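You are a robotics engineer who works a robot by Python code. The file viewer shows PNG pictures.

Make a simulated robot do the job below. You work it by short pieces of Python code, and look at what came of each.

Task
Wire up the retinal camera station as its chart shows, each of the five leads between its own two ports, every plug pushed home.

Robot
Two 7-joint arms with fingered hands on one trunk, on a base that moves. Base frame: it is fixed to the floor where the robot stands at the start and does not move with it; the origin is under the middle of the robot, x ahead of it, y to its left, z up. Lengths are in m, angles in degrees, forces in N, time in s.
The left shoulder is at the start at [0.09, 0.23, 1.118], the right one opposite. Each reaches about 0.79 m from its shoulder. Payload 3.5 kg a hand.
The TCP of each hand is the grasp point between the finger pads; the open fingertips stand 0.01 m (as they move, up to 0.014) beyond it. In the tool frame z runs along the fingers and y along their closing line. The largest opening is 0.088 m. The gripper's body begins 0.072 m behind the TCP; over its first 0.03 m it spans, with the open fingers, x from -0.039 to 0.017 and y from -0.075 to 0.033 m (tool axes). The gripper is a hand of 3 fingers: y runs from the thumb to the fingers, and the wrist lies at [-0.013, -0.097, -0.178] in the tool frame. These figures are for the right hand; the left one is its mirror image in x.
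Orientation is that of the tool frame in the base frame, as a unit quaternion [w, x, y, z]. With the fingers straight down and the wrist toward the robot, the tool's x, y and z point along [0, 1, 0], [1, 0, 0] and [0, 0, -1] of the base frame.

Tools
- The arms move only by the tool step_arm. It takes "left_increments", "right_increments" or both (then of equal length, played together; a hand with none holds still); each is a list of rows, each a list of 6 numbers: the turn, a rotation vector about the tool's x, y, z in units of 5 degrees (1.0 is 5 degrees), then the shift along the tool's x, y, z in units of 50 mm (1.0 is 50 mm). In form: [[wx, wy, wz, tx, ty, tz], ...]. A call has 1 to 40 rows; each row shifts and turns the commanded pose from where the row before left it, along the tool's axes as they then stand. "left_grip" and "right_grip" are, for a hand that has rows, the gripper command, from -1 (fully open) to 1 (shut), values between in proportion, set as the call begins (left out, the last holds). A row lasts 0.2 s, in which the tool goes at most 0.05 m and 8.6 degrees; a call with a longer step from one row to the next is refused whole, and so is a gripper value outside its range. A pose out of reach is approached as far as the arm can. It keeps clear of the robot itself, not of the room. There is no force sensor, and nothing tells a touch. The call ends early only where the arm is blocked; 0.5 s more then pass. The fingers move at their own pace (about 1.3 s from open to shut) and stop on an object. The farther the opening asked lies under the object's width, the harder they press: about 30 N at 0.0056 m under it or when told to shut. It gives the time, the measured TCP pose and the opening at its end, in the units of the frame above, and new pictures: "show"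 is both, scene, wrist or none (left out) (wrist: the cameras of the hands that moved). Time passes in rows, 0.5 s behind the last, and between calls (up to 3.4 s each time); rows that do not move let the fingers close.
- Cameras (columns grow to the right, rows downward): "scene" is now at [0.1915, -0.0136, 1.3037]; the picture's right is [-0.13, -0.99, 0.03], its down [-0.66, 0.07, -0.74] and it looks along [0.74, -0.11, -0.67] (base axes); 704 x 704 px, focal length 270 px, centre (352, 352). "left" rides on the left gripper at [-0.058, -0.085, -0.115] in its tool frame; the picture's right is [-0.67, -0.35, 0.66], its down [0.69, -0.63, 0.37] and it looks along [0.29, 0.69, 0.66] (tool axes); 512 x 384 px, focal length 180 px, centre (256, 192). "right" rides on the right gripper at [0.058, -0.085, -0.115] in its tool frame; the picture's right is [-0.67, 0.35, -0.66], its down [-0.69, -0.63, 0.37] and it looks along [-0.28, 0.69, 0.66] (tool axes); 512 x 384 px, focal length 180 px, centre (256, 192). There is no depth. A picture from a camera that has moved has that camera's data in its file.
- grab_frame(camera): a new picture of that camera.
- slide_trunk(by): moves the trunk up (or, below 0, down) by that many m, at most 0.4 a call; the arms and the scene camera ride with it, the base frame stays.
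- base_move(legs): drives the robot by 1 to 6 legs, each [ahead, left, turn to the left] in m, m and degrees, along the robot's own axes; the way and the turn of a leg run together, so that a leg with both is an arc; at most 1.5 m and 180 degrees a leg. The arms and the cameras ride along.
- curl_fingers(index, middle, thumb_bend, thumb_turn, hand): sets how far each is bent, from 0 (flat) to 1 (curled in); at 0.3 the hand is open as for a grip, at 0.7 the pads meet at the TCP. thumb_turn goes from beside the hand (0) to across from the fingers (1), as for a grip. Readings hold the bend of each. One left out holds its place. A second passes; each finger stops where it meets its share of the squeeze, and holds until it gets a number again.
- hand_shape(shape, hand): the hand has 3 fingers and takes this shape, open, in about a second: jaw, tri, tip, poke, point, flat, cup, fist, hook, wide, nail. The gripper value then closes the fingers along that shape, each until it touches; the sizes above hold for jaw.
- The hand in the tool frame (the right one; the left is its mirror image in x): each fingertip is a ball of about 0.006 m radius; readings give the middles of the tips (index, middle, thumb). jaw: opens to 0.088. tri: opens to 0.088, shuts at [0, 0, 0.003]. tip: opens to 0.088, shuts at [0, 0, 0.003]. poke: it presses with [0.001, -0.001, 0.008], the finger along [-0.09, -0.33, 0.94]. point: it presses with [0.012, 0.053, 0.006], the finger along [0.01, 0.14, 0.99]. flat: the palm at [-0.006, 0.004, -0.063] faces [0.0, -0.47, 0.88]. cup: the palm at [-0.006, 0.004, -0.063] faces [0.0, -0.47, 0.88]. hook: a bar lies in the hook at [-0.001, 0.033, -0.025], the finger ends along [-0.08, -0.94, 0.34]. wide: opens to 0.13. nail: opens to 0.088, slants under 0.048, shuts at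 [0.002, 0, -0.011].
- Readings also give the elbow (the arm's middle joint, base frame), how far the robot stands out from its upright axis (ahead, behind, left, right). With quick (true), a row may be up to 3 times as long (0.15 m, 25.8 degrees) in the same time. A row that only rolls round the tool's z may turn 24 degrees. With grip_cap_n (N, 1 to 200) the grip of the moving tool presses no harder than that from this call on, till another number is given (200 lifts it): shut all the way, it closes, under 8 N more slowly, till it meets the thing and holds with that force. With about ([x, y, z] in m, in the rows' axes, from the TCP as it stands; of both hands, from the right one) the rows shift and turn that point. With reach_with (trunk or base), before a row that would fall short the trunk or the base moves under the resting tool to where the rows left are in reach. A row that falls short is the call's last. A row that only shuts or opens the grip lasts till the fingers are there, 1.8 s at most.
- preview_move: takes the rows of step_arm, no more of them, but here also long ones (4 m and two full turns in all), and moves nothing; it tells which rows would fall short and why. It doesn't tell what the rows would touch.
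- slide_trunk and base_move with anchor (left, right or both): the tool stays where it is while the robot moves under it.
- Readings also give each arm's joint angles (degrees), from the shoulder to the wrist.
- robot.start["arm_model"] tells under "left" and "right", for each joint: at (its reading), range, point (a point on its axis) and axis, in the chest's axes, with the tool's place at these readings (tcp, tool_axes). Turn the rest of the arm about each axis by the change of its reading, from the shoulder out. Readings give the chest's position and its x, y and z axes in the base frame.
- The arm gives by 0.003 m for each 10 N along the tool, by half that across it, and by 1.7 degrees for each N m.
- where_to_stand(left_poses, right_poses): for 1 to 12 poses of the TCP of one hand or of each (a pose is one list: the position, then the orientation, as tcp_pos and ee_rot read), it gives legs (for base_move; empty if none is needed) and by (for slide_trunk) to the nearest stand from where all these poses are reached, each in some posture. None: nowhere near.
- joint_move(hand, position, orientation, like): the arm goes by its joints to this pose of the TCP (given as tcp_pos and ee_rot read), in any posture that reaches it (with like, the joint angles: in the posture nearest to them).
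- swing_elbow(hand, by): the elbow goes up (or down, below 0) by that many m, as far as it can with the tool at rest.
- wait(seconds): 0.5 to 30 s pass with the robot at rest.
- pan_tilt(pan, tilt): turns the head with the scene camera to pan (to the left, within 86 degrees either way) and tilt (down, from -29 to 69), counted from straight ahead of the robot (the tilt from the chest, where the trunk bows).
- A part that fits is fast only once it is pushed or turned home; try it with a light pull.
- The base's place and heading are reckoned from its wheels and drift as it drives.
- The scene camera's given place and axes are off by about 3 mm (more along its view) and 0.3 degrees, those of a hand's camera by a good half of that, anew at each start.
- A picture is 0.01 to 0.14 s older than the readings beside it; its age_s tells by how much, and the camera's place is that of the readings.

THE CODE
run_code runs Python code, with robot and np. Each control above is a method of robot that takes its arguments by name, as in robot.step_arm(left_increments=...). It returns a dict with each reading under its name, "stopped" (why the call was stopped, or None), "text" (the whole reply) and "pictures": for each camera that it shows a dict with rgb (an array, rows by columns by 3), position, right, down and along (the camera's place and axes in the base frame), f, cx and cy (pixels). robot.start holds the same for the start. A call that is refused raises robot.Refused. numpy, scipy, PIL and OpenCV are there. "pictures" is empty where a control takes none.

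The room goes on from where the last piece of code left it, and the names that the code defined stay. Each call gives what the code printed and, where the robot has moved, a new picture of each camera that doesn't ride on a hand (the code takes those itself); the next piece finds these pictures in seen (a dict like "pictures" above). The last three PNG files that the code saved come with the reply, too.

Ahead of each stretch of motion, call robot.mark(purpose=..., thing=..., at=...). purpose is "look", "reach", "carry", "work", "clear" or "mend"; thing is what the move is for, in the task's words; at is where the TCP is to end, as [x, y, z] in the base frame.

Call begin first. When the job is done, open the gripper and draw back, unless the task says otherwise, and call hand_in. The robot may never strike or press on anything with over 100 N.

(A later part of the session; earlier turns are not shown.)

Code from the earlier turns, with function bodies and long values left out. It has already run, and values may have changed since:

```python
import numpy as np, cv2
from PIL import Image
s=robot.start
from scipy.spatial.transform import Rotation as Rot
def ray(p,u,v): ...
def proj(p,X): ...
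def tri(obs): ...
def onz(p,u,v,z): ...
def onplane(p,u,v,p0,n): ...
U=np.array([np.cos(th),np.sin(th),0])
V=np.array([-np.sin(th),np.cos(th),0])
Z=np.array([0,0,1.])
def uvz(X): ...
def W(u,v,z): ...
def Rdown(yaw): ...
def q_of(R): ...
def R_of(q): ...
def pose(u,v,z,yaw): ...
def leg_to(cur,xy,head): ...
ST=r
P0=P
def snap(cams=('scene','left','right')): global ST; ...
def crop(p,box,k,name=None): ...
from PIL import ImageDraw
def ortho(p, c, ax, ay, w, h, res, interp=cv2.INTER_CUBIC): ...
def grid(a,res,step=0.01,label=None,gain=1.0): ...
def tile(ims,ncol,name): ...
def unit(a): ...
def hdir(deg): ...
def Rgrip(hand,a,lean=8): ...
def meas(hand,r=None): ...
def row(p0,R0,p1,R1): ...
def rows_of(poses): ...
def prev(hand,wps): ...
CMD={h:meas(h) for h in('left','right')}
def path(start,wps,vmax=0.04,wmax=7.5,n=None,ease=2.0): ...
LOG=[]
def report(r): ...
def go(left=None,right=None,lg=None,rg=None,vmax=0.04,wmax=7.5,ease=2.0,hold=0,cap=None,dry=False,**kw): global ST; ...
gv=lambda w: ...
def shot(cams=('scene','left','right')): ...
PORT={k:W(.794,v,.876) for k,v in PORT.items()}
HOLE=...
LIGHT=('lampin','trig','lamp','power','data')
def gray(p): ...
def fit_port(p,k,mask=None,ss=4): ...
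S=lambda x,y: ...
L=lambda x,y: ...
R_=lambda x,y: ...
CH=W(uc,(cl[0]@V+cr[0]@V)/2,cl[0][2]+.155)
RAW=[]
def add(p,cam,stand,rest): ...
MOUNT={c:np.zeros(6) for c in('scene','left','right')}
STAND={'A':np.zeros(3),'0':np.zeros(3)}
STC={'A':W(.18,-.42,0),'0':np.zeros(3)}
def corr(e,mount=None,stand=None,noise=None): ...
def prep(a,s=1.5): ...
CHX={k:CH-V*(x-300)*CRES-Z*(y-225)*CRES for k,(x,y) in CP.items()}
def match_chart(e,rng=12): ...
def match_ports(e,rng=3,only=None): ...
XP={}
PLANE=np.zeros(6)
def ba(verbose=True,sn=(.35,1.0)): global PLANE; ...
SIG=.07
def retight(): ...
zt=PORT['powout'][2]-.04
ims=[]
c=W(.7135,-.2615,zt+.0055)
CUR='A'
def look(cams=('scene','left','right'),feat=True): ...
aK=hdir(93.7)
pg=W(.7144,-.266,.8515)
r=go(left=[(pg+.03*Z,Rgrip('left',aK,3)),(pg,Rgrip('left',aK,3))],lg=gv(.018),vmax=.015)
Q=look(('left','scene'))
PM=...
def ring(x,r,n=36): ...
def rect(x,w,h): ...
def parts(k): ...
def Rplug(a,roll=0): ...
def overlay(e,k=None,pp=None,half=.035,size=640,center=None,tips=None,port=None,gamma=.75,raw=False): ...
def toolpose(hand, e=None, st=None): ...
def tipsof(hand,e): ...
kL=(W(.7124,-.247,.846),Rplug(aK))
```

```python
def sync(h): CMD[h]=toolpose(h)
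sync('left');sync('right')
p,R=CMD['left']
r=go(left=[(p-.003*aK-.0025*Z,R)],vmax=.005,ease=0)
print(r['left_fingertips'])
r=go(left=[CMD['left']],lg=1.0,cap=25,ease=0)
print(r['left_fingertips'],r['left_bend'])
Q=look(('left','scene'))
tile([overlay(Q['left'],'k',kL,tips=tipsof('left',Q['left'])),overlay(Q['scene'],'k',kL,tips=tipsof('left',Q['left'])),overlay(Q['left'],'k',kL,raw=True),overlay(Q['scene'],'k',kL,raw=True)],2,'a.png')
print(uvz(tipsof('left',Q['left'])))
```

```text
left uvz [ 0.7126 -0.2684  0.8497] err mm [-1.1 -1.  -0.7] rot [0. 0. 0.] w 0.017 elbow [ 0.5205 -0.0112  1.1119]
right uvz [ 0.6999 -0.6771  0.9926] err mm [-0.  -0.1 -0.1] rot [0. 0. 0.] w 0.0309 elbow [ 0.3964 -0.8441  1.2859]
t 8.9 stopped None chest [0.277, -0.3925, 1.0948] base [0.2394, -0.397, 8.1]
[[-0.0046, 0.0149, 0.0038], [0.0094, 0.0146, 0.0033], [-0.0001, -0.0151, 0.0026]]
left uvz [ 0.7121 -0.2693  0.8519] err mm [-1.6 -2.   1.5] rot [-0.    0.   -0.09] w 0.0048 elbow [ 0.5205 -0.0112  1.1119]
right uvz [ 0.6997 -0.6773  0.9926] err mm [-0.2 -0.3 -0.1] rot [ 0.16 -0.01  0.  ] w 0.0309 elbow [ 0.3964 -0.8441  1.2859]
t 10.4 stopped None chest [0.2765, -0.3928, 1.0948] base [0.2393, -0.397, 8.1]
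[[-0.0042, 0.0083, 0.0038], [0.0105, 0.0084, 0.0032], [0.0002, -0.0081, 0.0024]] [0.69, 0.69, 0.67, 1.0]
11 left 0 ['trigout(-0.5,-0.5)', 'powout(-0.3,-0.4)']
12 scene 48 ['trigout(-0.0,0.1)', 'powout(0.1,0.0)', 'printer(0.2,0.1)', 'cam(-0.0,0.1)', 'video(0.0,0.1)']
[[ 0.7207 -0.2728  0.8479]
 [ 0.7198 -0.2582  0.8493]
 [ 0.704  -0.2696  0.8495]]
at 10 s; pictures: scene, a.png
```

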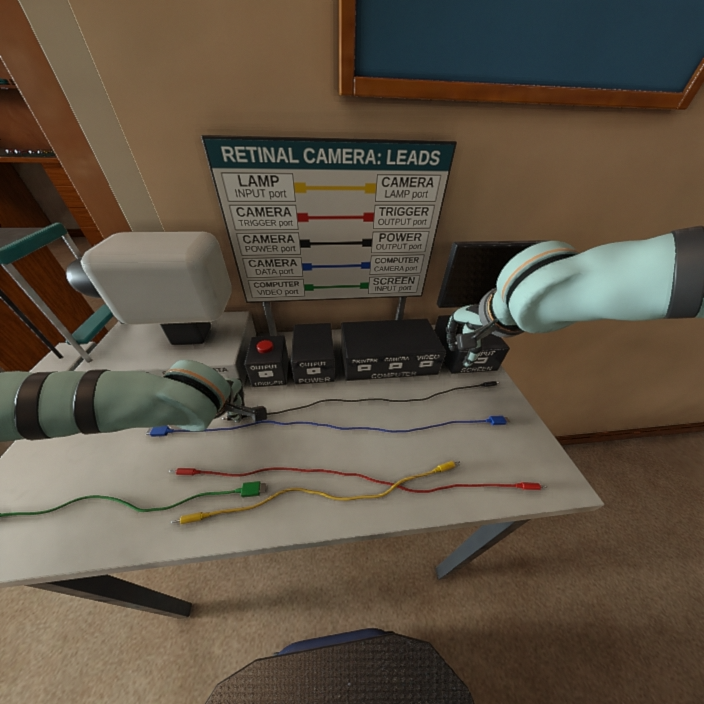

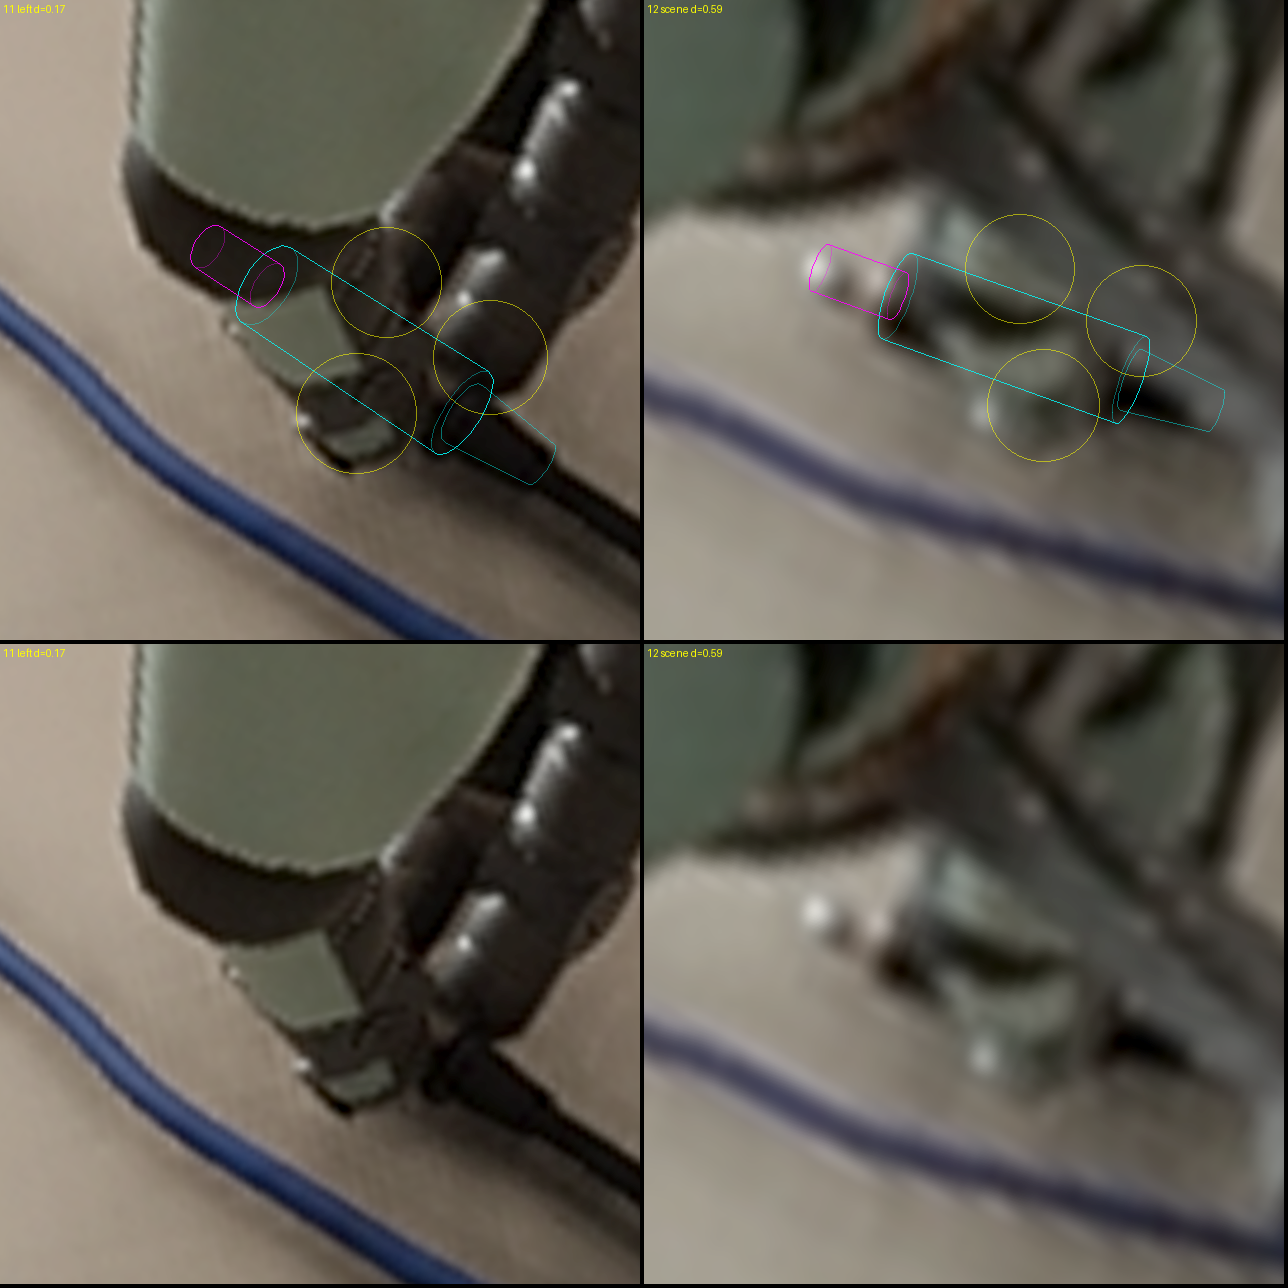

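```python
# nominal camera pose in the tool, to read the settled tool pose from a picture
CT={}
for h in('left','right'):
    Ts=[];ts=[]
    for Pp,st in((P0,s),):
        p,R=meas(h,st);c=Pp[h];Rc=Rot.from_matrix(np.stack([c['right'],c['down'],c['along']],1)).as_matrix()
        CT[h]=(R.T@(c['position']-p),R.T@Rc)
    print(h,CT[h][0],CT[h][1].T)
def tool_from(e,raw=False):
    h=e['cam'];c=corr(e,mount=np.zeros(6),noise=np.zeros(6) if raw else None);Rc=np.stack([c['right'],c['down'],c['along']],1)
    R=Rc@CT[h][1].T;return c['position']-R@CT[h][0],R
for e in RAW:
    if e['cam']=='left' and 'st' in e: print(e['id'],uvz(tool_from(e,True)[0]),uvz(tool_from(e)[0]),uvz(meas('left',e['st'])[0]))
print(uvz(tool_from(RAW[7],True)[0]),uvz(meas('left',LOG[0])[0]))
robot.mark(purpose='carry',thing='black lead, left plug',at=(PORT['power']-.02*U).tolist())
p,R=CMD['left']
r=go(left=[(p+.012*Z,R)],vmax=.004,ease=1)
print(r['left_fingertips'],r['left_bend'])
Q=look(('left','scene'))
kL2=(kL[0]+.001*aK+.009*Z,kL[1])
tile([overlay(Q['left'],'k',kL2,tips=tipsof('left',Q['left'])),overlay(Q['scene'],'k',kL2,tips=tipsof('left',Q['left'])),overlay(Q['left'],'k',kL2,raw=True),overlay(Q['scene'],'k',kL2,raw=True)],2,'a.png')
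print(uvz(tipsof('left',Q['left'])),uvz(tool_from(Q['left'])[0]))
```

```text
left [-0.0582 -0.0842 -0.1142] [[-0.6693 -0.3456  0.6577]
 [ 0.6839 -0.6324  0.3638]
 [ 0.2902  0.6933  0.6597]]
right [ 0.0576 -0.0848 -0.1164] [[-0.6698  0.3475 -0.6562]
 [-0.6853 -0.6295  0.3662]
 [-0.2858  0.695   0.6597]]
9 [ 0.7134 -0.2648  0.8544] [ 0.7132 -0.2647  0.8541] [ 0.7135 -0.2644  0.8529]
11 [ 0.7129 -0.2698  0.8521] [ 0.7129 -0.2698  0.8521] [ 0.7121 -0.2693  0.8519]
[ 0.7098 -0.2642  0.9269] [ 0.7116 -0.2635  0.9268]
left uvz [ 0.7118 -0.2683  0.8632] err mm [-1.9 -0.9  0.8] rot [0. 0. 0.] w 0.006 elbow [ 0.5183 -0.008   1.1199]
right uvz [ 0.6999 -0.6771  0.9926] err mm [-0.  -0.1 -0.1] rot [0. 0. 0.] w 0.0309 elbow [ 0.3964 -0.8441  1.2859]
t 11.8 stopped None chest [0.277, -0.3925, 1.0948] base [0.2394, -0.397, 8.1]
[[-0.0053, 0.0084, 0.0031], [0.0092, 0.0084, 0.0028], [0.0003, -0.0097, 0.0034]] [0.69, 0.68, 0.67, 1.0]
13 left 0 ['trigout(-0.3,-0.0)', 'powout(0.0,-0.1)']
14 scene 48 ['trigout(-0.1,-0.1)', 'powout(0.0,-0.1)', 'printer(0.1,-0.1)', 'cam(-0.1,-0.1)', 'video(-0.0,-0.1)']
[[ 0.7205 -0.2728  0.8599]
 [ 0.7195 -0.2584  0.8609]
 [ 0.7021 -0.2685  0.8598]] [ 0.7127 -0.2681  0.8638]
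at 12 s; pictures: scene, a.png
```

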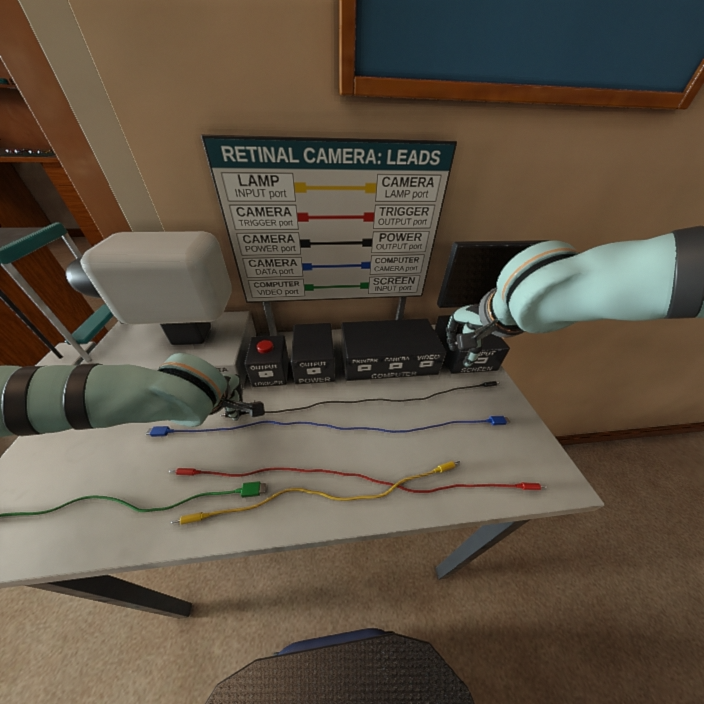

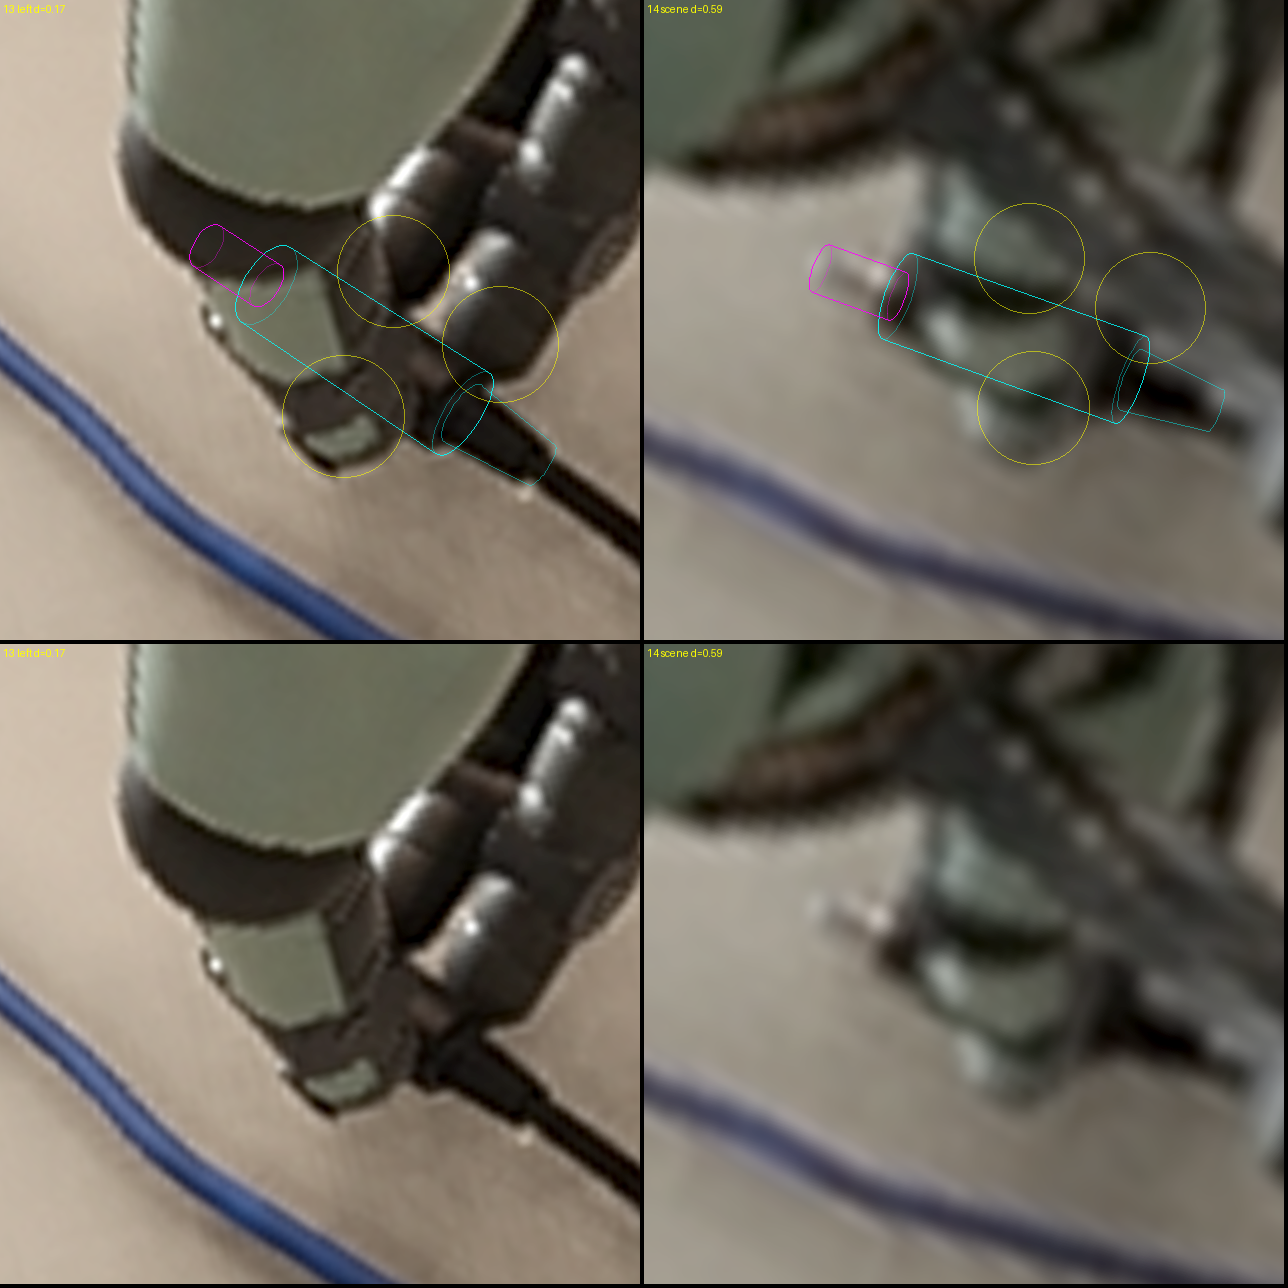

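```python
QK1=Q
PRES=.0003;PAT={};PATX={}
def prep2(a): g=a.astype(np.float32).mean(2);return cv2.GaussianBlur(g,(0,0),2.5)-cv2.GaussianBlur(g,(0,0),12)
def panel_u(v): return .794+(PLANE[3]+PLANE[4]*(v+.4))*1e-3
def add_pat(e,vs,dz):
    p=corr(e)
    for v in vs:
        X=W(panel_u(v),v,PORT['powout'][2]+dz);k='t%.3f_%d'%(v,dz*1000)
        PAT[k]=prep2(ortho(p,X,-V,-Z,140*PRES,114*PRES,PRES))[30:-30,30:-30];XP[k]=X
def match_pat(e,rng=12):
    p=corr(e);n=0
    for k,ref in PAT.items():
        X=XP[k];cs=np.array([X+a*.017*V+b*.013*Z for a in(-1,1) for b in(-1,1)])
        if ((cs-p['position'])@p['along']).min()<.03:continue
        q=proj(p,cs);H,Wd=p['rgb'].shape[:2]
        if q.min()<0 or q[:,0].max()>Wd or q[:,1].max()>H:continue
        J=np.stack([proj(p,X+.001*V)-proj(p,X),proj(p,X+.001*Z)-proj(p,X)],1)
        if np.linalg.svd(J)[1].min()<.3:continue
        o=prep2(ortho(p,X,-V,-Z,(140+2*rng)*PRES,(114+2*rng)*PRES,PRES))[30:-30,30:-30]
        m=cv2.matchTemplate(o,ref,cv2.TM_CCOEFF_NORMED);iy,ix=np.unravel_index(m.argmax(),m.shape)
        if m.max()<.88 or not(0<ix<2*rng and 0<iy<2*rng):continue
        sub=lambda a,b,c:.5*(a-c)/(a-2*b+c)
        dx=ix-rng+sub(*m[iy,ix-1:ix+2]);dy=iy-rng+sub(*m[iy-1:iy+2,ix])
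        e['obs'][k]=(proj(p,X-V*dx*PRES-Z*dy*PRES),.1);n+=1
    return n
for dz in(.021,-.029):
    add_pat(RAW[7],[-.302,-.332,-.402,-.432],dz)
add_pat(RAW[8],[-.515,-.54,-.585,-.61,-.655,-.68],.021);add_pat(RAW[8],[-.557,-.583,-.61,-.637],-.029)
print([(e['id'],match_pat(e)) for e in RAW])
def look(cams=('scene','left','right'),feat=True):
    o={};rest='s%d'%len(LOG)
    for c in cams:
        e=add(robot.grab_frame(camera=c)['pictures'][c],c,CUR,rest);e['st']=ST;o[c]=e
        if feat: print(e['id'],c,match_chart(e,6),match_pat(e),match_ports(e,1.5))
    retight();return o
pz=PORT['power'][2]+.006
pre=W(.723,-.149,pz)
r=go(left=[(W(.712,-.255,.885),Rgrip('left',hdir(80),3)),(pre,Rgrip('left',U,3))],vmax=.025,wmax=7)
print(r['left_fingertips'],r['left_bend'])
Q=look()
crop(Q['left']['raw'],(0,0,512,384),3,'l.png');crop(Q['right']['raw'],(0,0,512,384),3,'r.png');crop(Q['scene']['raw'],(0,250,704,560),2.8,'a.png')
```

```text
[(0, 0), (1, 0), (2, 0), (3, 0), (4, 0), (5, 0), (6, 0), (7, 7), (8, 11), (9, 5), (10, 0), (11, 5), (12, 0), (13, 6), (14, 0)]
left uvz [ 0.7231 -0.1489  0.8877] err mm [0.1 0.1 0.4] rot [-0.28  0.38 -0.25] w 0.0061 elbow [0.4559 0.0556 1.1034]
right uvz [ 0.6984 -0.6771  0.992 ] err mm [-1.5 -0.1 -0.7] rot [0. 0. 0.] w 0.0309 elbow [ 0.3996 -0.8469  1.2852]
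t 15.5 stopped None chest [0.2764, -0.3916, 1.0958] base [0.2394, -0.397, 8.1]
[[-0.0053, 0.0084, 0.0031], [0.0092, 0.0084, 0.0028], [0.0003, -0.0097, 0.0034]] [0.69, 0.68, 0.67, 1.0]
15 scene 48 0 ['trig(-0.0,-0.0)', 'data(-0.1,-0.1)', 'trigout(-0.1,-0.0)', 'powout(-0.3,-0.1)', 'printer(0.0,-0.2)', 'cam(-0.0,-0.2)', 'video(0.1,-0.2)']
16 left 9 0 ['lamp(-1.4,-1.4)', 'power(-1.9,-1.3)']
17 right 10 11 ['powout(-3.2,1.4)', 'printer(-1.9,1.4)', 'cam(-1.1,1.4)', 'video(-0.5,1.4)']
at 15 s; pictures: scene, l.png, r.png, a.png
```

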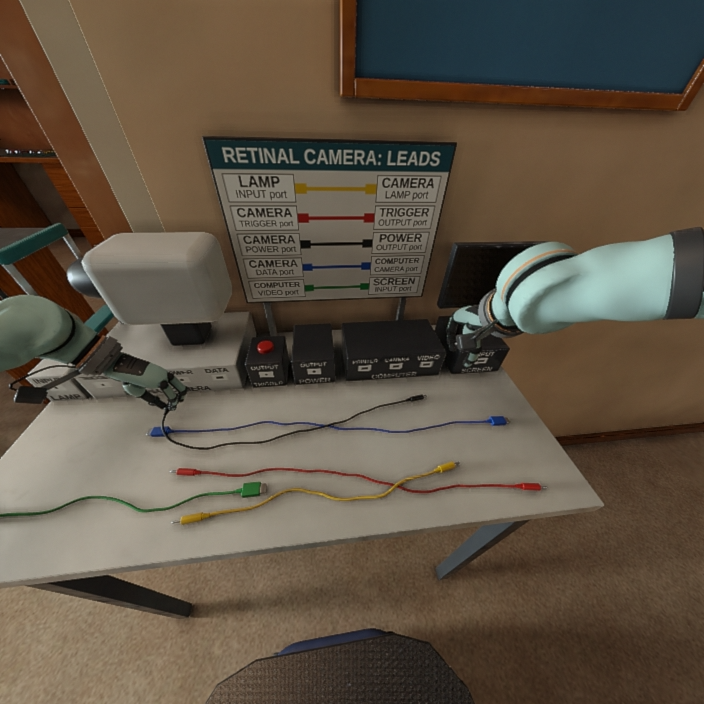

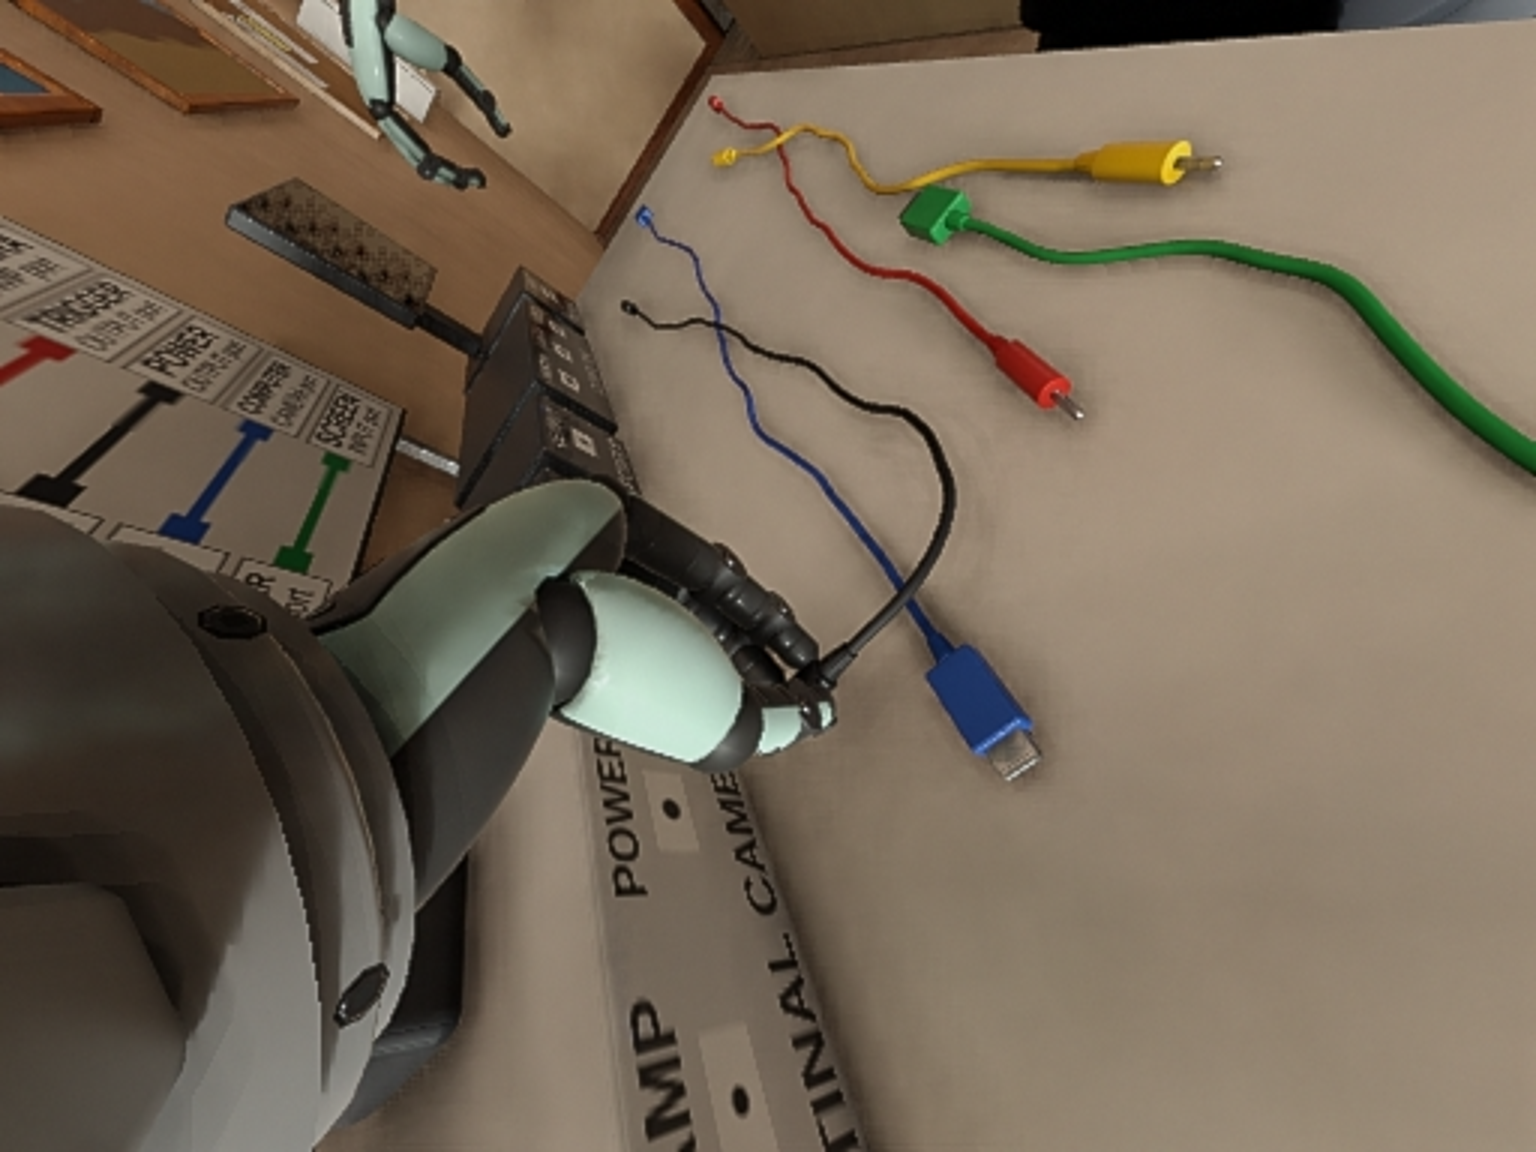

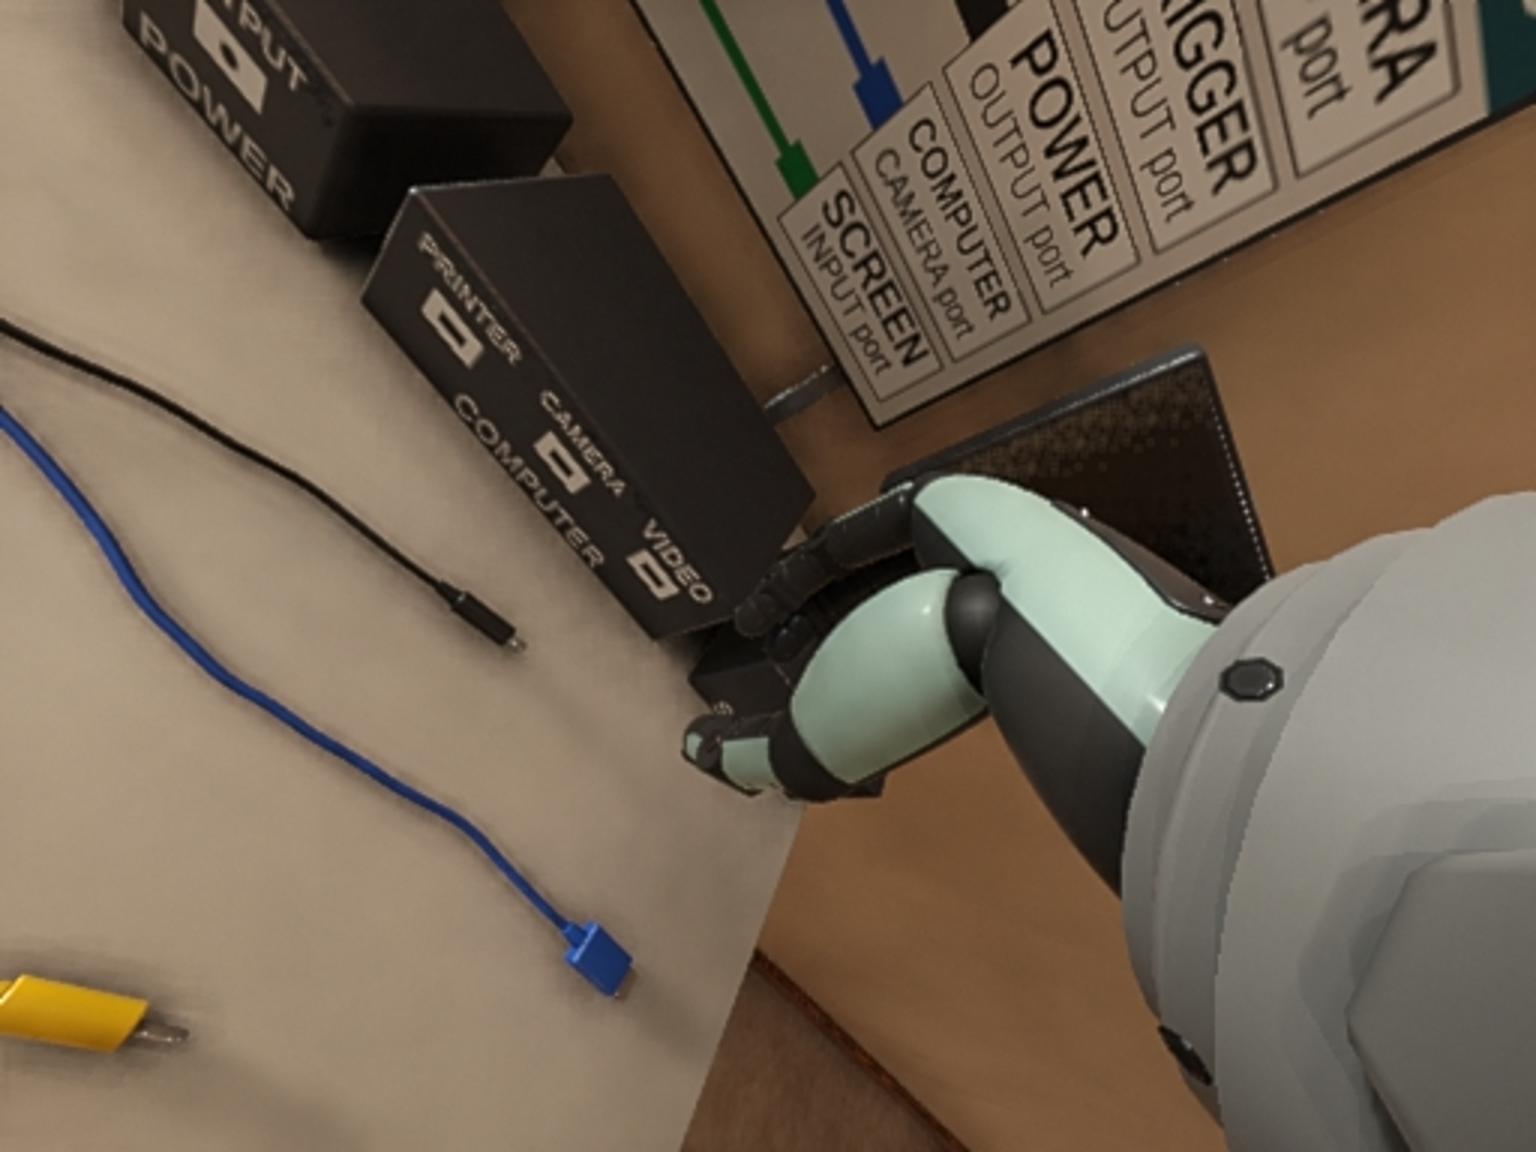

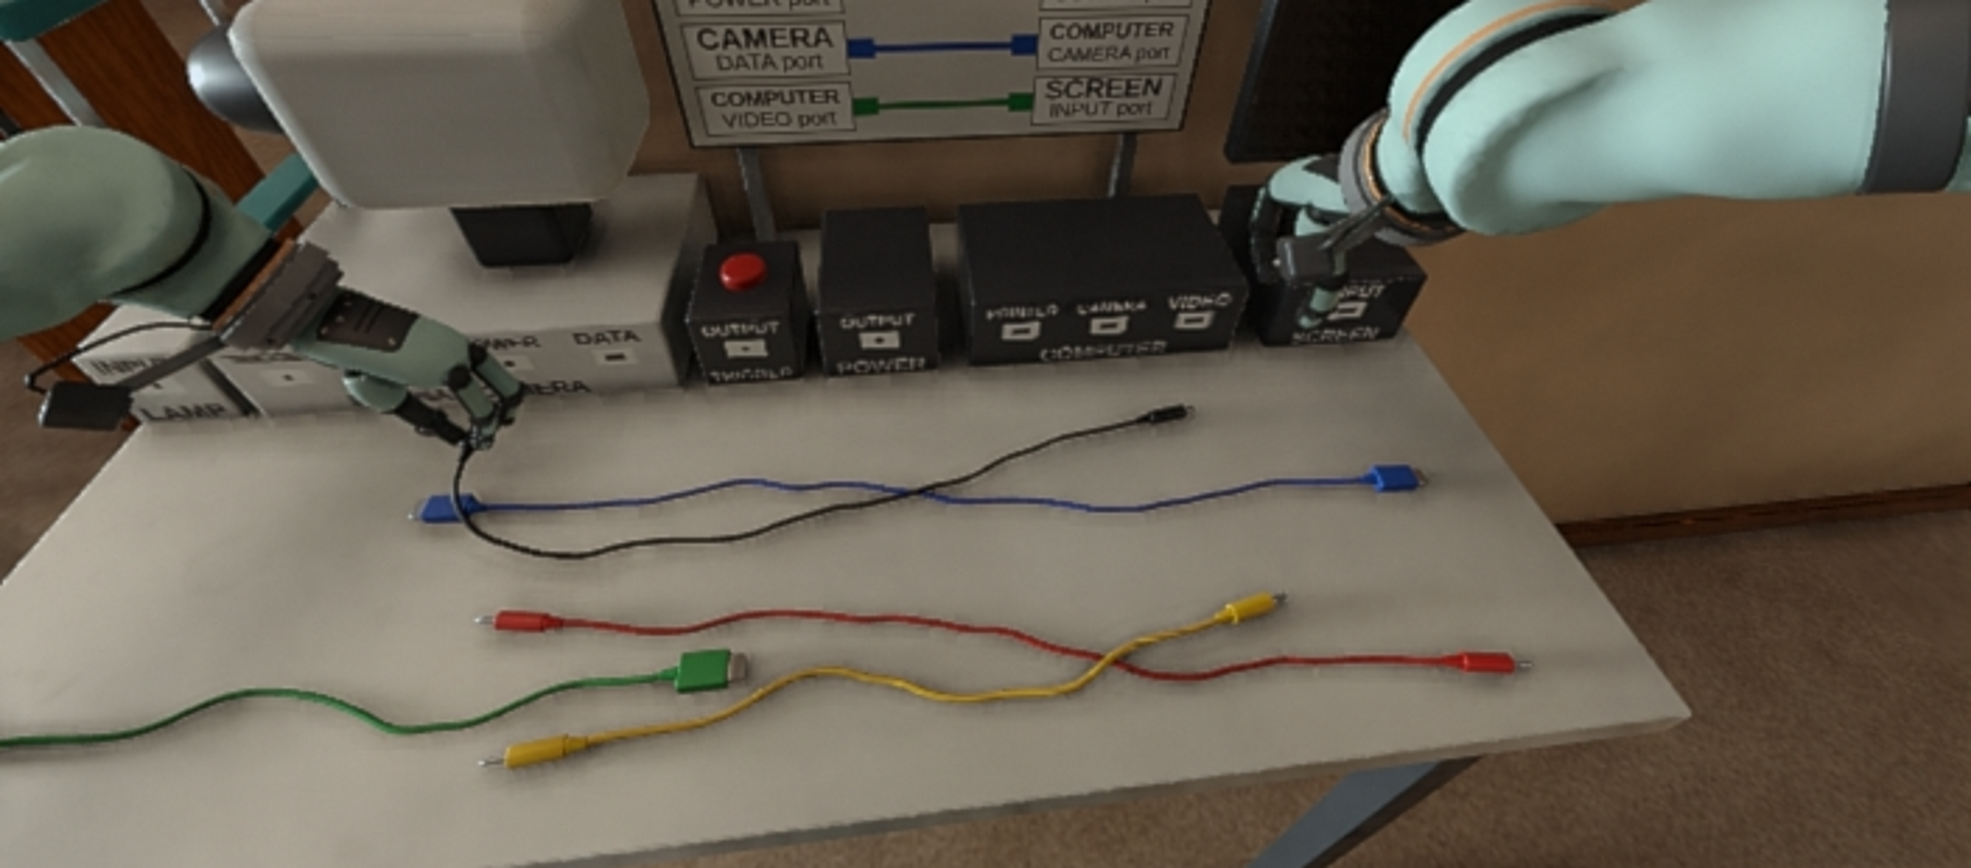

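```python
src_ba=None
import types
def ba(verbose=True,sn=None,iters=4):
    global PLANE,BAC
    E=[e for e in RAW if e['obs']];cams=list(MOUNT);sts=[s for s in STAND if s!='A']
    allX={**CHX,**PORT,**XP};keys=sorted({k for e in E for k in e['obs']},key=str)
    ki={k:i for i,k in enumerate(keys)}
    o1=18;o2=o1+3*len(sts);o3=o2+6;o4=o3+6*len(E);N=o4+3*len(keys)
    x=np.zeros(N);x[:18]=np.concatenate([MOUNT[c] for c in cams]);x[o1:o2]=np.concatenate([STAND[s] for s in sts]);x[o2:o3]=PLANE
    for i,e in enumerate(E):x[o3+6*i:o3+6*i+6]=e.get('noise',np.zeros(6))
    x[o4:]=np.concatenate([allX[k] for k in keys])*1e3
    def pic(x,i,e):
        ci=cams.index(e['cam']);ix=list(range(6*ci,6*ci+6))+list(range(o3+6*i,o3+6*i+6))
        st=np.zeros(3)
        if e['stand']!='A':j=o1+3*sts.index(e['stand']);st=x[j:j+3];ix+=list(range(j,j+3))
        return corr(e,x[6*ci:6*ci+6],st,x[o3+6*i:o3+6*i+6]),ix
    for it in range(iters):
        Hh=np.zeros((N,N));g=np.zeros(N);stats=[]
        def acc(ix,J,r):
            ix=np.array(ix);Hh[np.ix_(ix,ix)]+=J.T@J;g[ix]+=J.T@r
        for i,e in enumerate(E):
            ks=list(e['obs']);pi=np.array([[o4+3*ki[k]+j for j in range(3)] for k in ks]);X=x[pi]*1e-3
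            ob=np.array([e['obs'][k][0] for k in ks]);sg=np.array([e['obs'][k][1] for k in ks])
            p,ix=pic(x,i,e);q=proj(p,X);r=(q-ob)/sg[:,None];w=1/np.sqrt(1+(r**2).sum(1)/6) if 'noise' in e or it>0 else np.ones(len(ks))
            Jc=[]
            for j in ix:
                y=x.copy();y[j]+=.01;Jc.append((proj(pic(y,i,e)[0],X)-q)/.01)
            Jc=np.stack(Jc,-1);Jp=np.stack([(proj(p,X+d*1e-5)-q)/.01 for d in np.eye(3)],-1)
            for a in range(len(ks)):acc(ix+list(pi[a]),np.c_[Jc[a],Jp[a]]*w[a]/sg[a],r[a]*w[a])
            e['res']={k:(q-ob)[a] for a,k in enumerate(ks)};stats.append(np.sqrt(((q-ob)**2).mean()))
        def prior(ix,sd):
            for j,s_ in zip(ix,sd):Hh[j,j]+=1/s_**2;g[j]+=x[j]/s_**2
        prior(range(6),[2.5,2.5,4,4,4,4]);prior(range(6,18),[1.3,1.3,2,2.2,2.2,2.2]*2);prior(range(o1,o2),[20]*(o2-o1));prior(range(o2,o3),[30,10,30,20,10,20])
        for i,e in enumerate(E):prior(range(o3+6*i,o3+6*i+6),[.25]*3+[.4]*3 if e['cam']=='scene' else [.6]*3+[1.2]*3)
        for k in keys:
            ix=[o4+3*ki[k]+j for j in range(3)];X=x[ix]*1e-3
            acc(ix,np.eye(3)/50,np.zeros(3))
            if k in CHX:
                c=np.array([-1,-(X-CH)@V,-(X-CH)@Z]);acc(ix+[o2,o2+1,o2+2],np.r_[U,c][None]/.2,np.array([((X-CH)@U*1e3+c@x[o2:o2+3])/.2]))
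            elif k in PORT or k in PAT:
                sd=.15 if k in PORT else .4
                c=np.array([-1,-(X@V+.4)]);acc(ix+[o2+3,o2+4],np.r_[U,c][None]/sd,np.array([((X@U-.794)*1e3+c@x[o2+3:o2+5])/sd]))
                if k in PORT:acc(ix+[o2+5],np.r_[Z,-1][None]/.15,np.array([((X[2]-.876)*1e3-x[o2+5])/.15]))
        x-=np.linalg.solve(Hh,g)
    C=np.sqrt(np.diag(np.linalg.inv(Hh)))
    for i,c in enumerate(cams):MOUNT[c]=x[6*i:6*i+6].copy()
    for i,s_ in enumerate(sts):STAND[s_]=x[o1+3*i:o1+3*i+3].copy()
    PLANE=x[o2:o3].copy()
    for i,e in enumerate(E):e['noise']=x[o3+6*i:o3+6*i+6].copy()
    for k in keys:(CHX if k in CHX else PORT if k in PORT else XP)[k]=x[o4+3*ki[k]:o4+3*ki[k]+3]*1e-3
    if verbose is True:
        for i,c in enumerate(cams):print(c,MOUNT[c].round(1),'+-',C[6*i:6*i+6].round(1))
        print('stands',{s_:STAND[s_].round(1) for s_ in sts},'planes',PLANE.round(1))
        for k in PORT:print(k,(uvz(PORT[k])*1e3).round(1),sum(k in e['obs'] for e in E))
    if verbose:
        for e,s_ in list(zip(E,stats))[-(99 if verbose is True else verbose):]:print(e['id'],e['rest'],e['cam'],len(e['obs']),'rms %.2f'%s_,e['noise'].round(1))
ba()
QK2=Q
for dz in(.021,-.029): add_pat(Q['left'],[-.085,-.138] if dz>0 else [-.085,-.11,-.135],dz)
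for e in RAW[7:]: match_pat(e)
X,er=tri([(corr(Q['scene']),1168/2.8,250+414/2.8),(corr(Q['right']),485/3,620/3),(corr(Q['left']),629/3,306/3)]);print(uvz(X),er)
tile([grid(ortho(corr(Q[c]),W(*uvz(X)[:2],.846),-V,-U,.07,.05,.0001),.0001) for c in('right','scene')],2,'b.png')
pt,Rt=tool_from(Q['left']);print(uvz(pt))
kLh=(pt+.022*U-.007*Z,Rplug(U))
tile([overlay(Q[c],'k',kLh,tips=tipsof('left',Q['left']),raw=rw) for rw in(False,True) for c in('left','scene')],2,'a.png')
```

```text
scene [ 2.4  1.9  1.6  1.1 -0.2 -0.4] +- [0.6 0.8 0.9 0.7 1.  0.9]
left [-0.2 -0.3 -1.9  0.6 -0.6 -0.5] +- [0.7 0.5 0.8 1.  0.8 1. ]
right [-1.4  0.1 -3.   1.6 -0.9 -0. ] +- [0.8 0.7 0.9 1.2 0.8 1. ]
stands {'0': array([ 0. , -2.4,  1.6])} planes [-6.9  4.1 -0.2 -5.5  4.   5.7]
lampin [790.5  82.5 881.7] 5
trig [790.1  -1.3 881.7] 6
lamp [789.8 -75.3 881.7] 6
power [ 789.5 -149.3  881.7] 5
data [ 789.2 -223.4  881.7] 6
trigout [ 788.9 -317.4  881.8] 15
powout [ 788.4 -417.4  881.9] 17
printer [ 788.  -527.4  881.7] 11
cam [ 787.8 -597.6  881.6] 11
video [ 787.5 -667.6  881.7] 9
screen [ 786.9 -797.6  881.7] 3
0 0 scene 52 rms 0.03 [ 0.  -0.  -0.2  0.1  0.1 -0. ]
1 0 left 22 rms 0.04 [-0.2  0.3  0.7 -0.8 -0.6 -0.4]
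2 0 right 39 rms 0.04 [ 0.  -0.1 -0.3  0.2  0.6  0.2]
3 A scene 57 rms 0.02 [-0.1  0.   0.  -0.1 -0.1 -0.1]
4 A left 46 rms 0.03 [ 0.7 -0.2 -0.4  0.2  0.8  0.8]
5 A right 27 rms 0.03 [ 0.1  0.4  0.2  0.  -0.5  0.6]
6 Q0 scene 53 rms 0.01 [-0.  -0.   0.   0.   0.   0.1]
7 Q0 left 15 rms 0.04 [ 0.2 -0.5 -0.1 -0.3 -0.4  0. ]
8 Q0 right 25 rms 0.02 [ 0.9 -0.4 -0.5 -0.4 -0.6 -0.9]
9 s2 left 7 rms 0.05 [-0.1 -0.1 -0.6  0.3  0.7 -0.1]
10 s2 scene 53 rms 0.02 [-0.   0.   0.  -0.  -0.1  0. ]
11 s4 left 7 rms 0.03 [-0.1  0.2  0.2  0.5 -0.  -0.3]
12 s4 scene 53 rms 0.02 [-0.  -0.1  0.   0.1  0.1  0.1]
13 s5 left 8 rms 0.04 [-0.4 -0.   0.1 -0.1 -0.1  0.2]
14 s5 scene 53 rms 0.02 [ 0.  0.  0.  0. -0.  0.]
15 s6 scene 55 rms 0.03 [ 0.   0.  -0.  -0.1 -0.  -0.1]
16 s6 left 11 rms 0.02 [ 0.2  0.2  0.2 -0.5 -0.  -0.3]
17 s6 right 25 rms 0.02 [-1.3  0.3  0.6  0.7  0.4  0.5]
[ 0.7236 -0.6331  0.8466] [array([-0. ,  0.1]), array([-0.2,  0.2]), array([-0.2,  0.1])]
[ 0.7218 -0.1475  0.8881]
at 15 s; pictures: b.png, a.png
```

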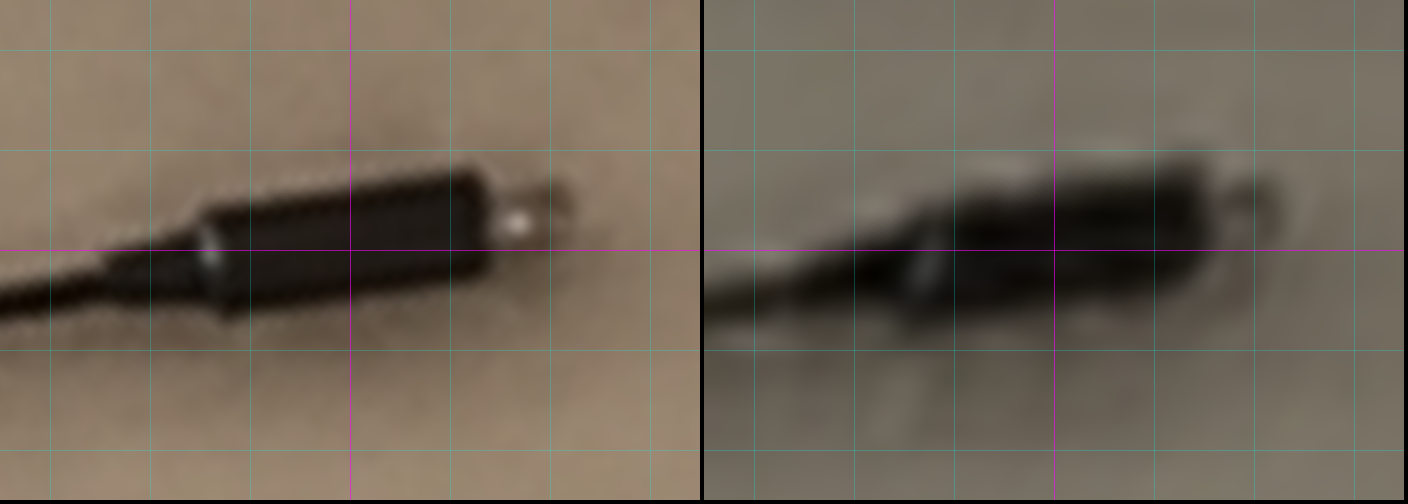

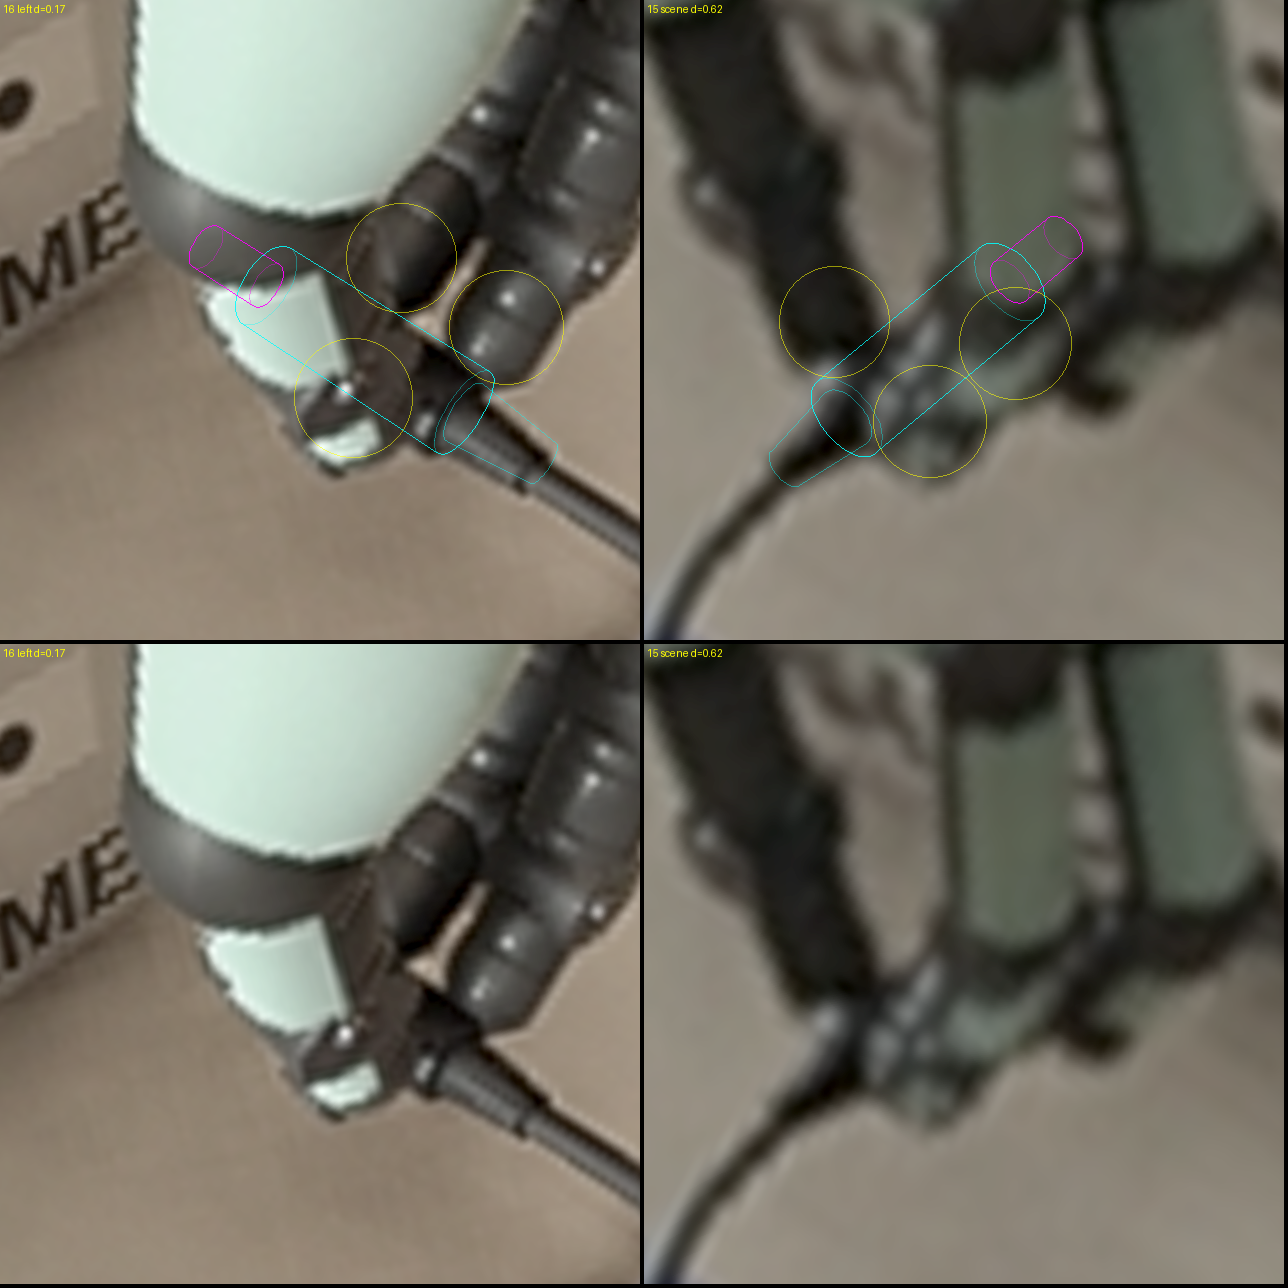

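```python
Mx=np.diag([-1.,1,1])
Rl=Rot.from_matrix(np.array([[-0.6695,-0.3465,0.657],[0.6846,-0.631,0.365],[0.288,0.694,0.6597]]).T).as_matrix()
CT={'left':(np.array([-.058,-.085,-.115]),Rl),'right':(np.array([.058,-.085,-.115]),Mx@Rl@Mx)}
for h in('left','right'):
    d=[]
    for e in RAW:
        if e['cam']==h and 'st' in e:
            p,R=tool_from(e);p2,R2=meas(h,e['st']);d.append(np.r_[R.T@(p2-p)*1e3,np.degrees(Rot.from_matrix(R.T@R2).as_rotvec())])
    print(h,np.round(d,2))
def tipsof(hand,e): p,R=tool_from(e);return p+np.array(e['st'][hand+'_fingertips'])@R.T
def resync(Q):
    for h in('left','right'):
        if h in Q:
            p,R=tool_from(Q[h]);print(h,'cmd moved by',np.round(uvz(p-CMD[h][0])*1e3,1),np.round(np.degrees(uvz(Rot.from_matrix(R@CMD[h][1].T).as_rotvec())),2));CMD[h]=(p,R)
resync(Q)
aK=hdir(-81.4);kR=(W(.7264,-.6463,.8463),Rplug(aK));pg=kR[0]-.0195*aK;pg[2]=.8495
robot.mark(purpose='reach',thing='black lead, right plug',at=pg.tolist())
r=go(right=[(pg+.045*Z,Rgrip('right',aK,3)),(pg+.012*Z,Rgrip('right',aK,3))],rg=gv(.02),vmax=.03)
Q=look(('right','scene'));ba(2)
tile([overlay(Q[c],'k',kR,tips=tipsof('right',Q['right'])) for c in('right','scene')],2,'a.png')
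print(uvz(tool_from(Q['right'])[0]),uvz(tipsof('right',Q['right'])))
```

```text
left [[ 0.31 -0.38  0.22 -0.06  0.06 -0.24]
 [ 0.11 -1.37 -0.36 -0.02  0.04 -0.01]
 [-0.28 -1.24 -0.14  0.02  0.1  -0.11]
 [ 1.18  0.77 -0.27 -0.04  0.04 -0.18]]
right [[-0.27 -1.24  1.22 -0.   -0.12  0.3 ]]
left cmd moved by [-1.1  0.9  0. ] [-0.24  0.42 -0.43]
right cmd moved by [-0.3  0.4  0.5] [0.12 0.05 0.3 ]
left uvz [ 0.7232 -0.1485  0.8879] err mm [ 1.3 -0.4  0.5] rot [ 0.06 -0.05  0.29] w 0.0061 elbow [0.4569 0.0532 1.1089]
right uvz [ 0.7225 -0.6289  0.8765] err mm [-1.  -1.9 15. ] rot [-0.19  0.18 -0.21] w 0.0192 elbow [ 0.4684 -0.8425  1.1967]
t 17.1 stopped None chest [0.2768, -0.3914, 1.0954] base [0.2394, -0.397, 8.1]
18 right 6 7 ['printer(-0.6,-0.4)', 'cam(-0.7,-0.4)', 'screen(-1.4,-0.4)']
19 scene 48 0 ['trig(0.5,-0.2)', 'data(0.4,-0.1)', 'trigout(0.2,-0.1)', 'powout(0.0,-0.2)', 'printer(0.1,-0.1)', 'cam(0.1,-0.1)']
18 s7 right 16 rms 0.03 [ 0.1  0.4  0.   0.7 -1.1  0.7]
19 s7 scene 54 rms 0.04 [ 0.2 -0.1 -0.1  0.   0.1 -0.2]
[ 0.7238 -0.6284  0.8774] [[ 0.7392 -0.6211  0.8736]
 [ 0.7411 -0.635   0.8743]
 [ 0.7084 -0.6309  0.8748]]
at 17 s; pictures: scene, a.png
```

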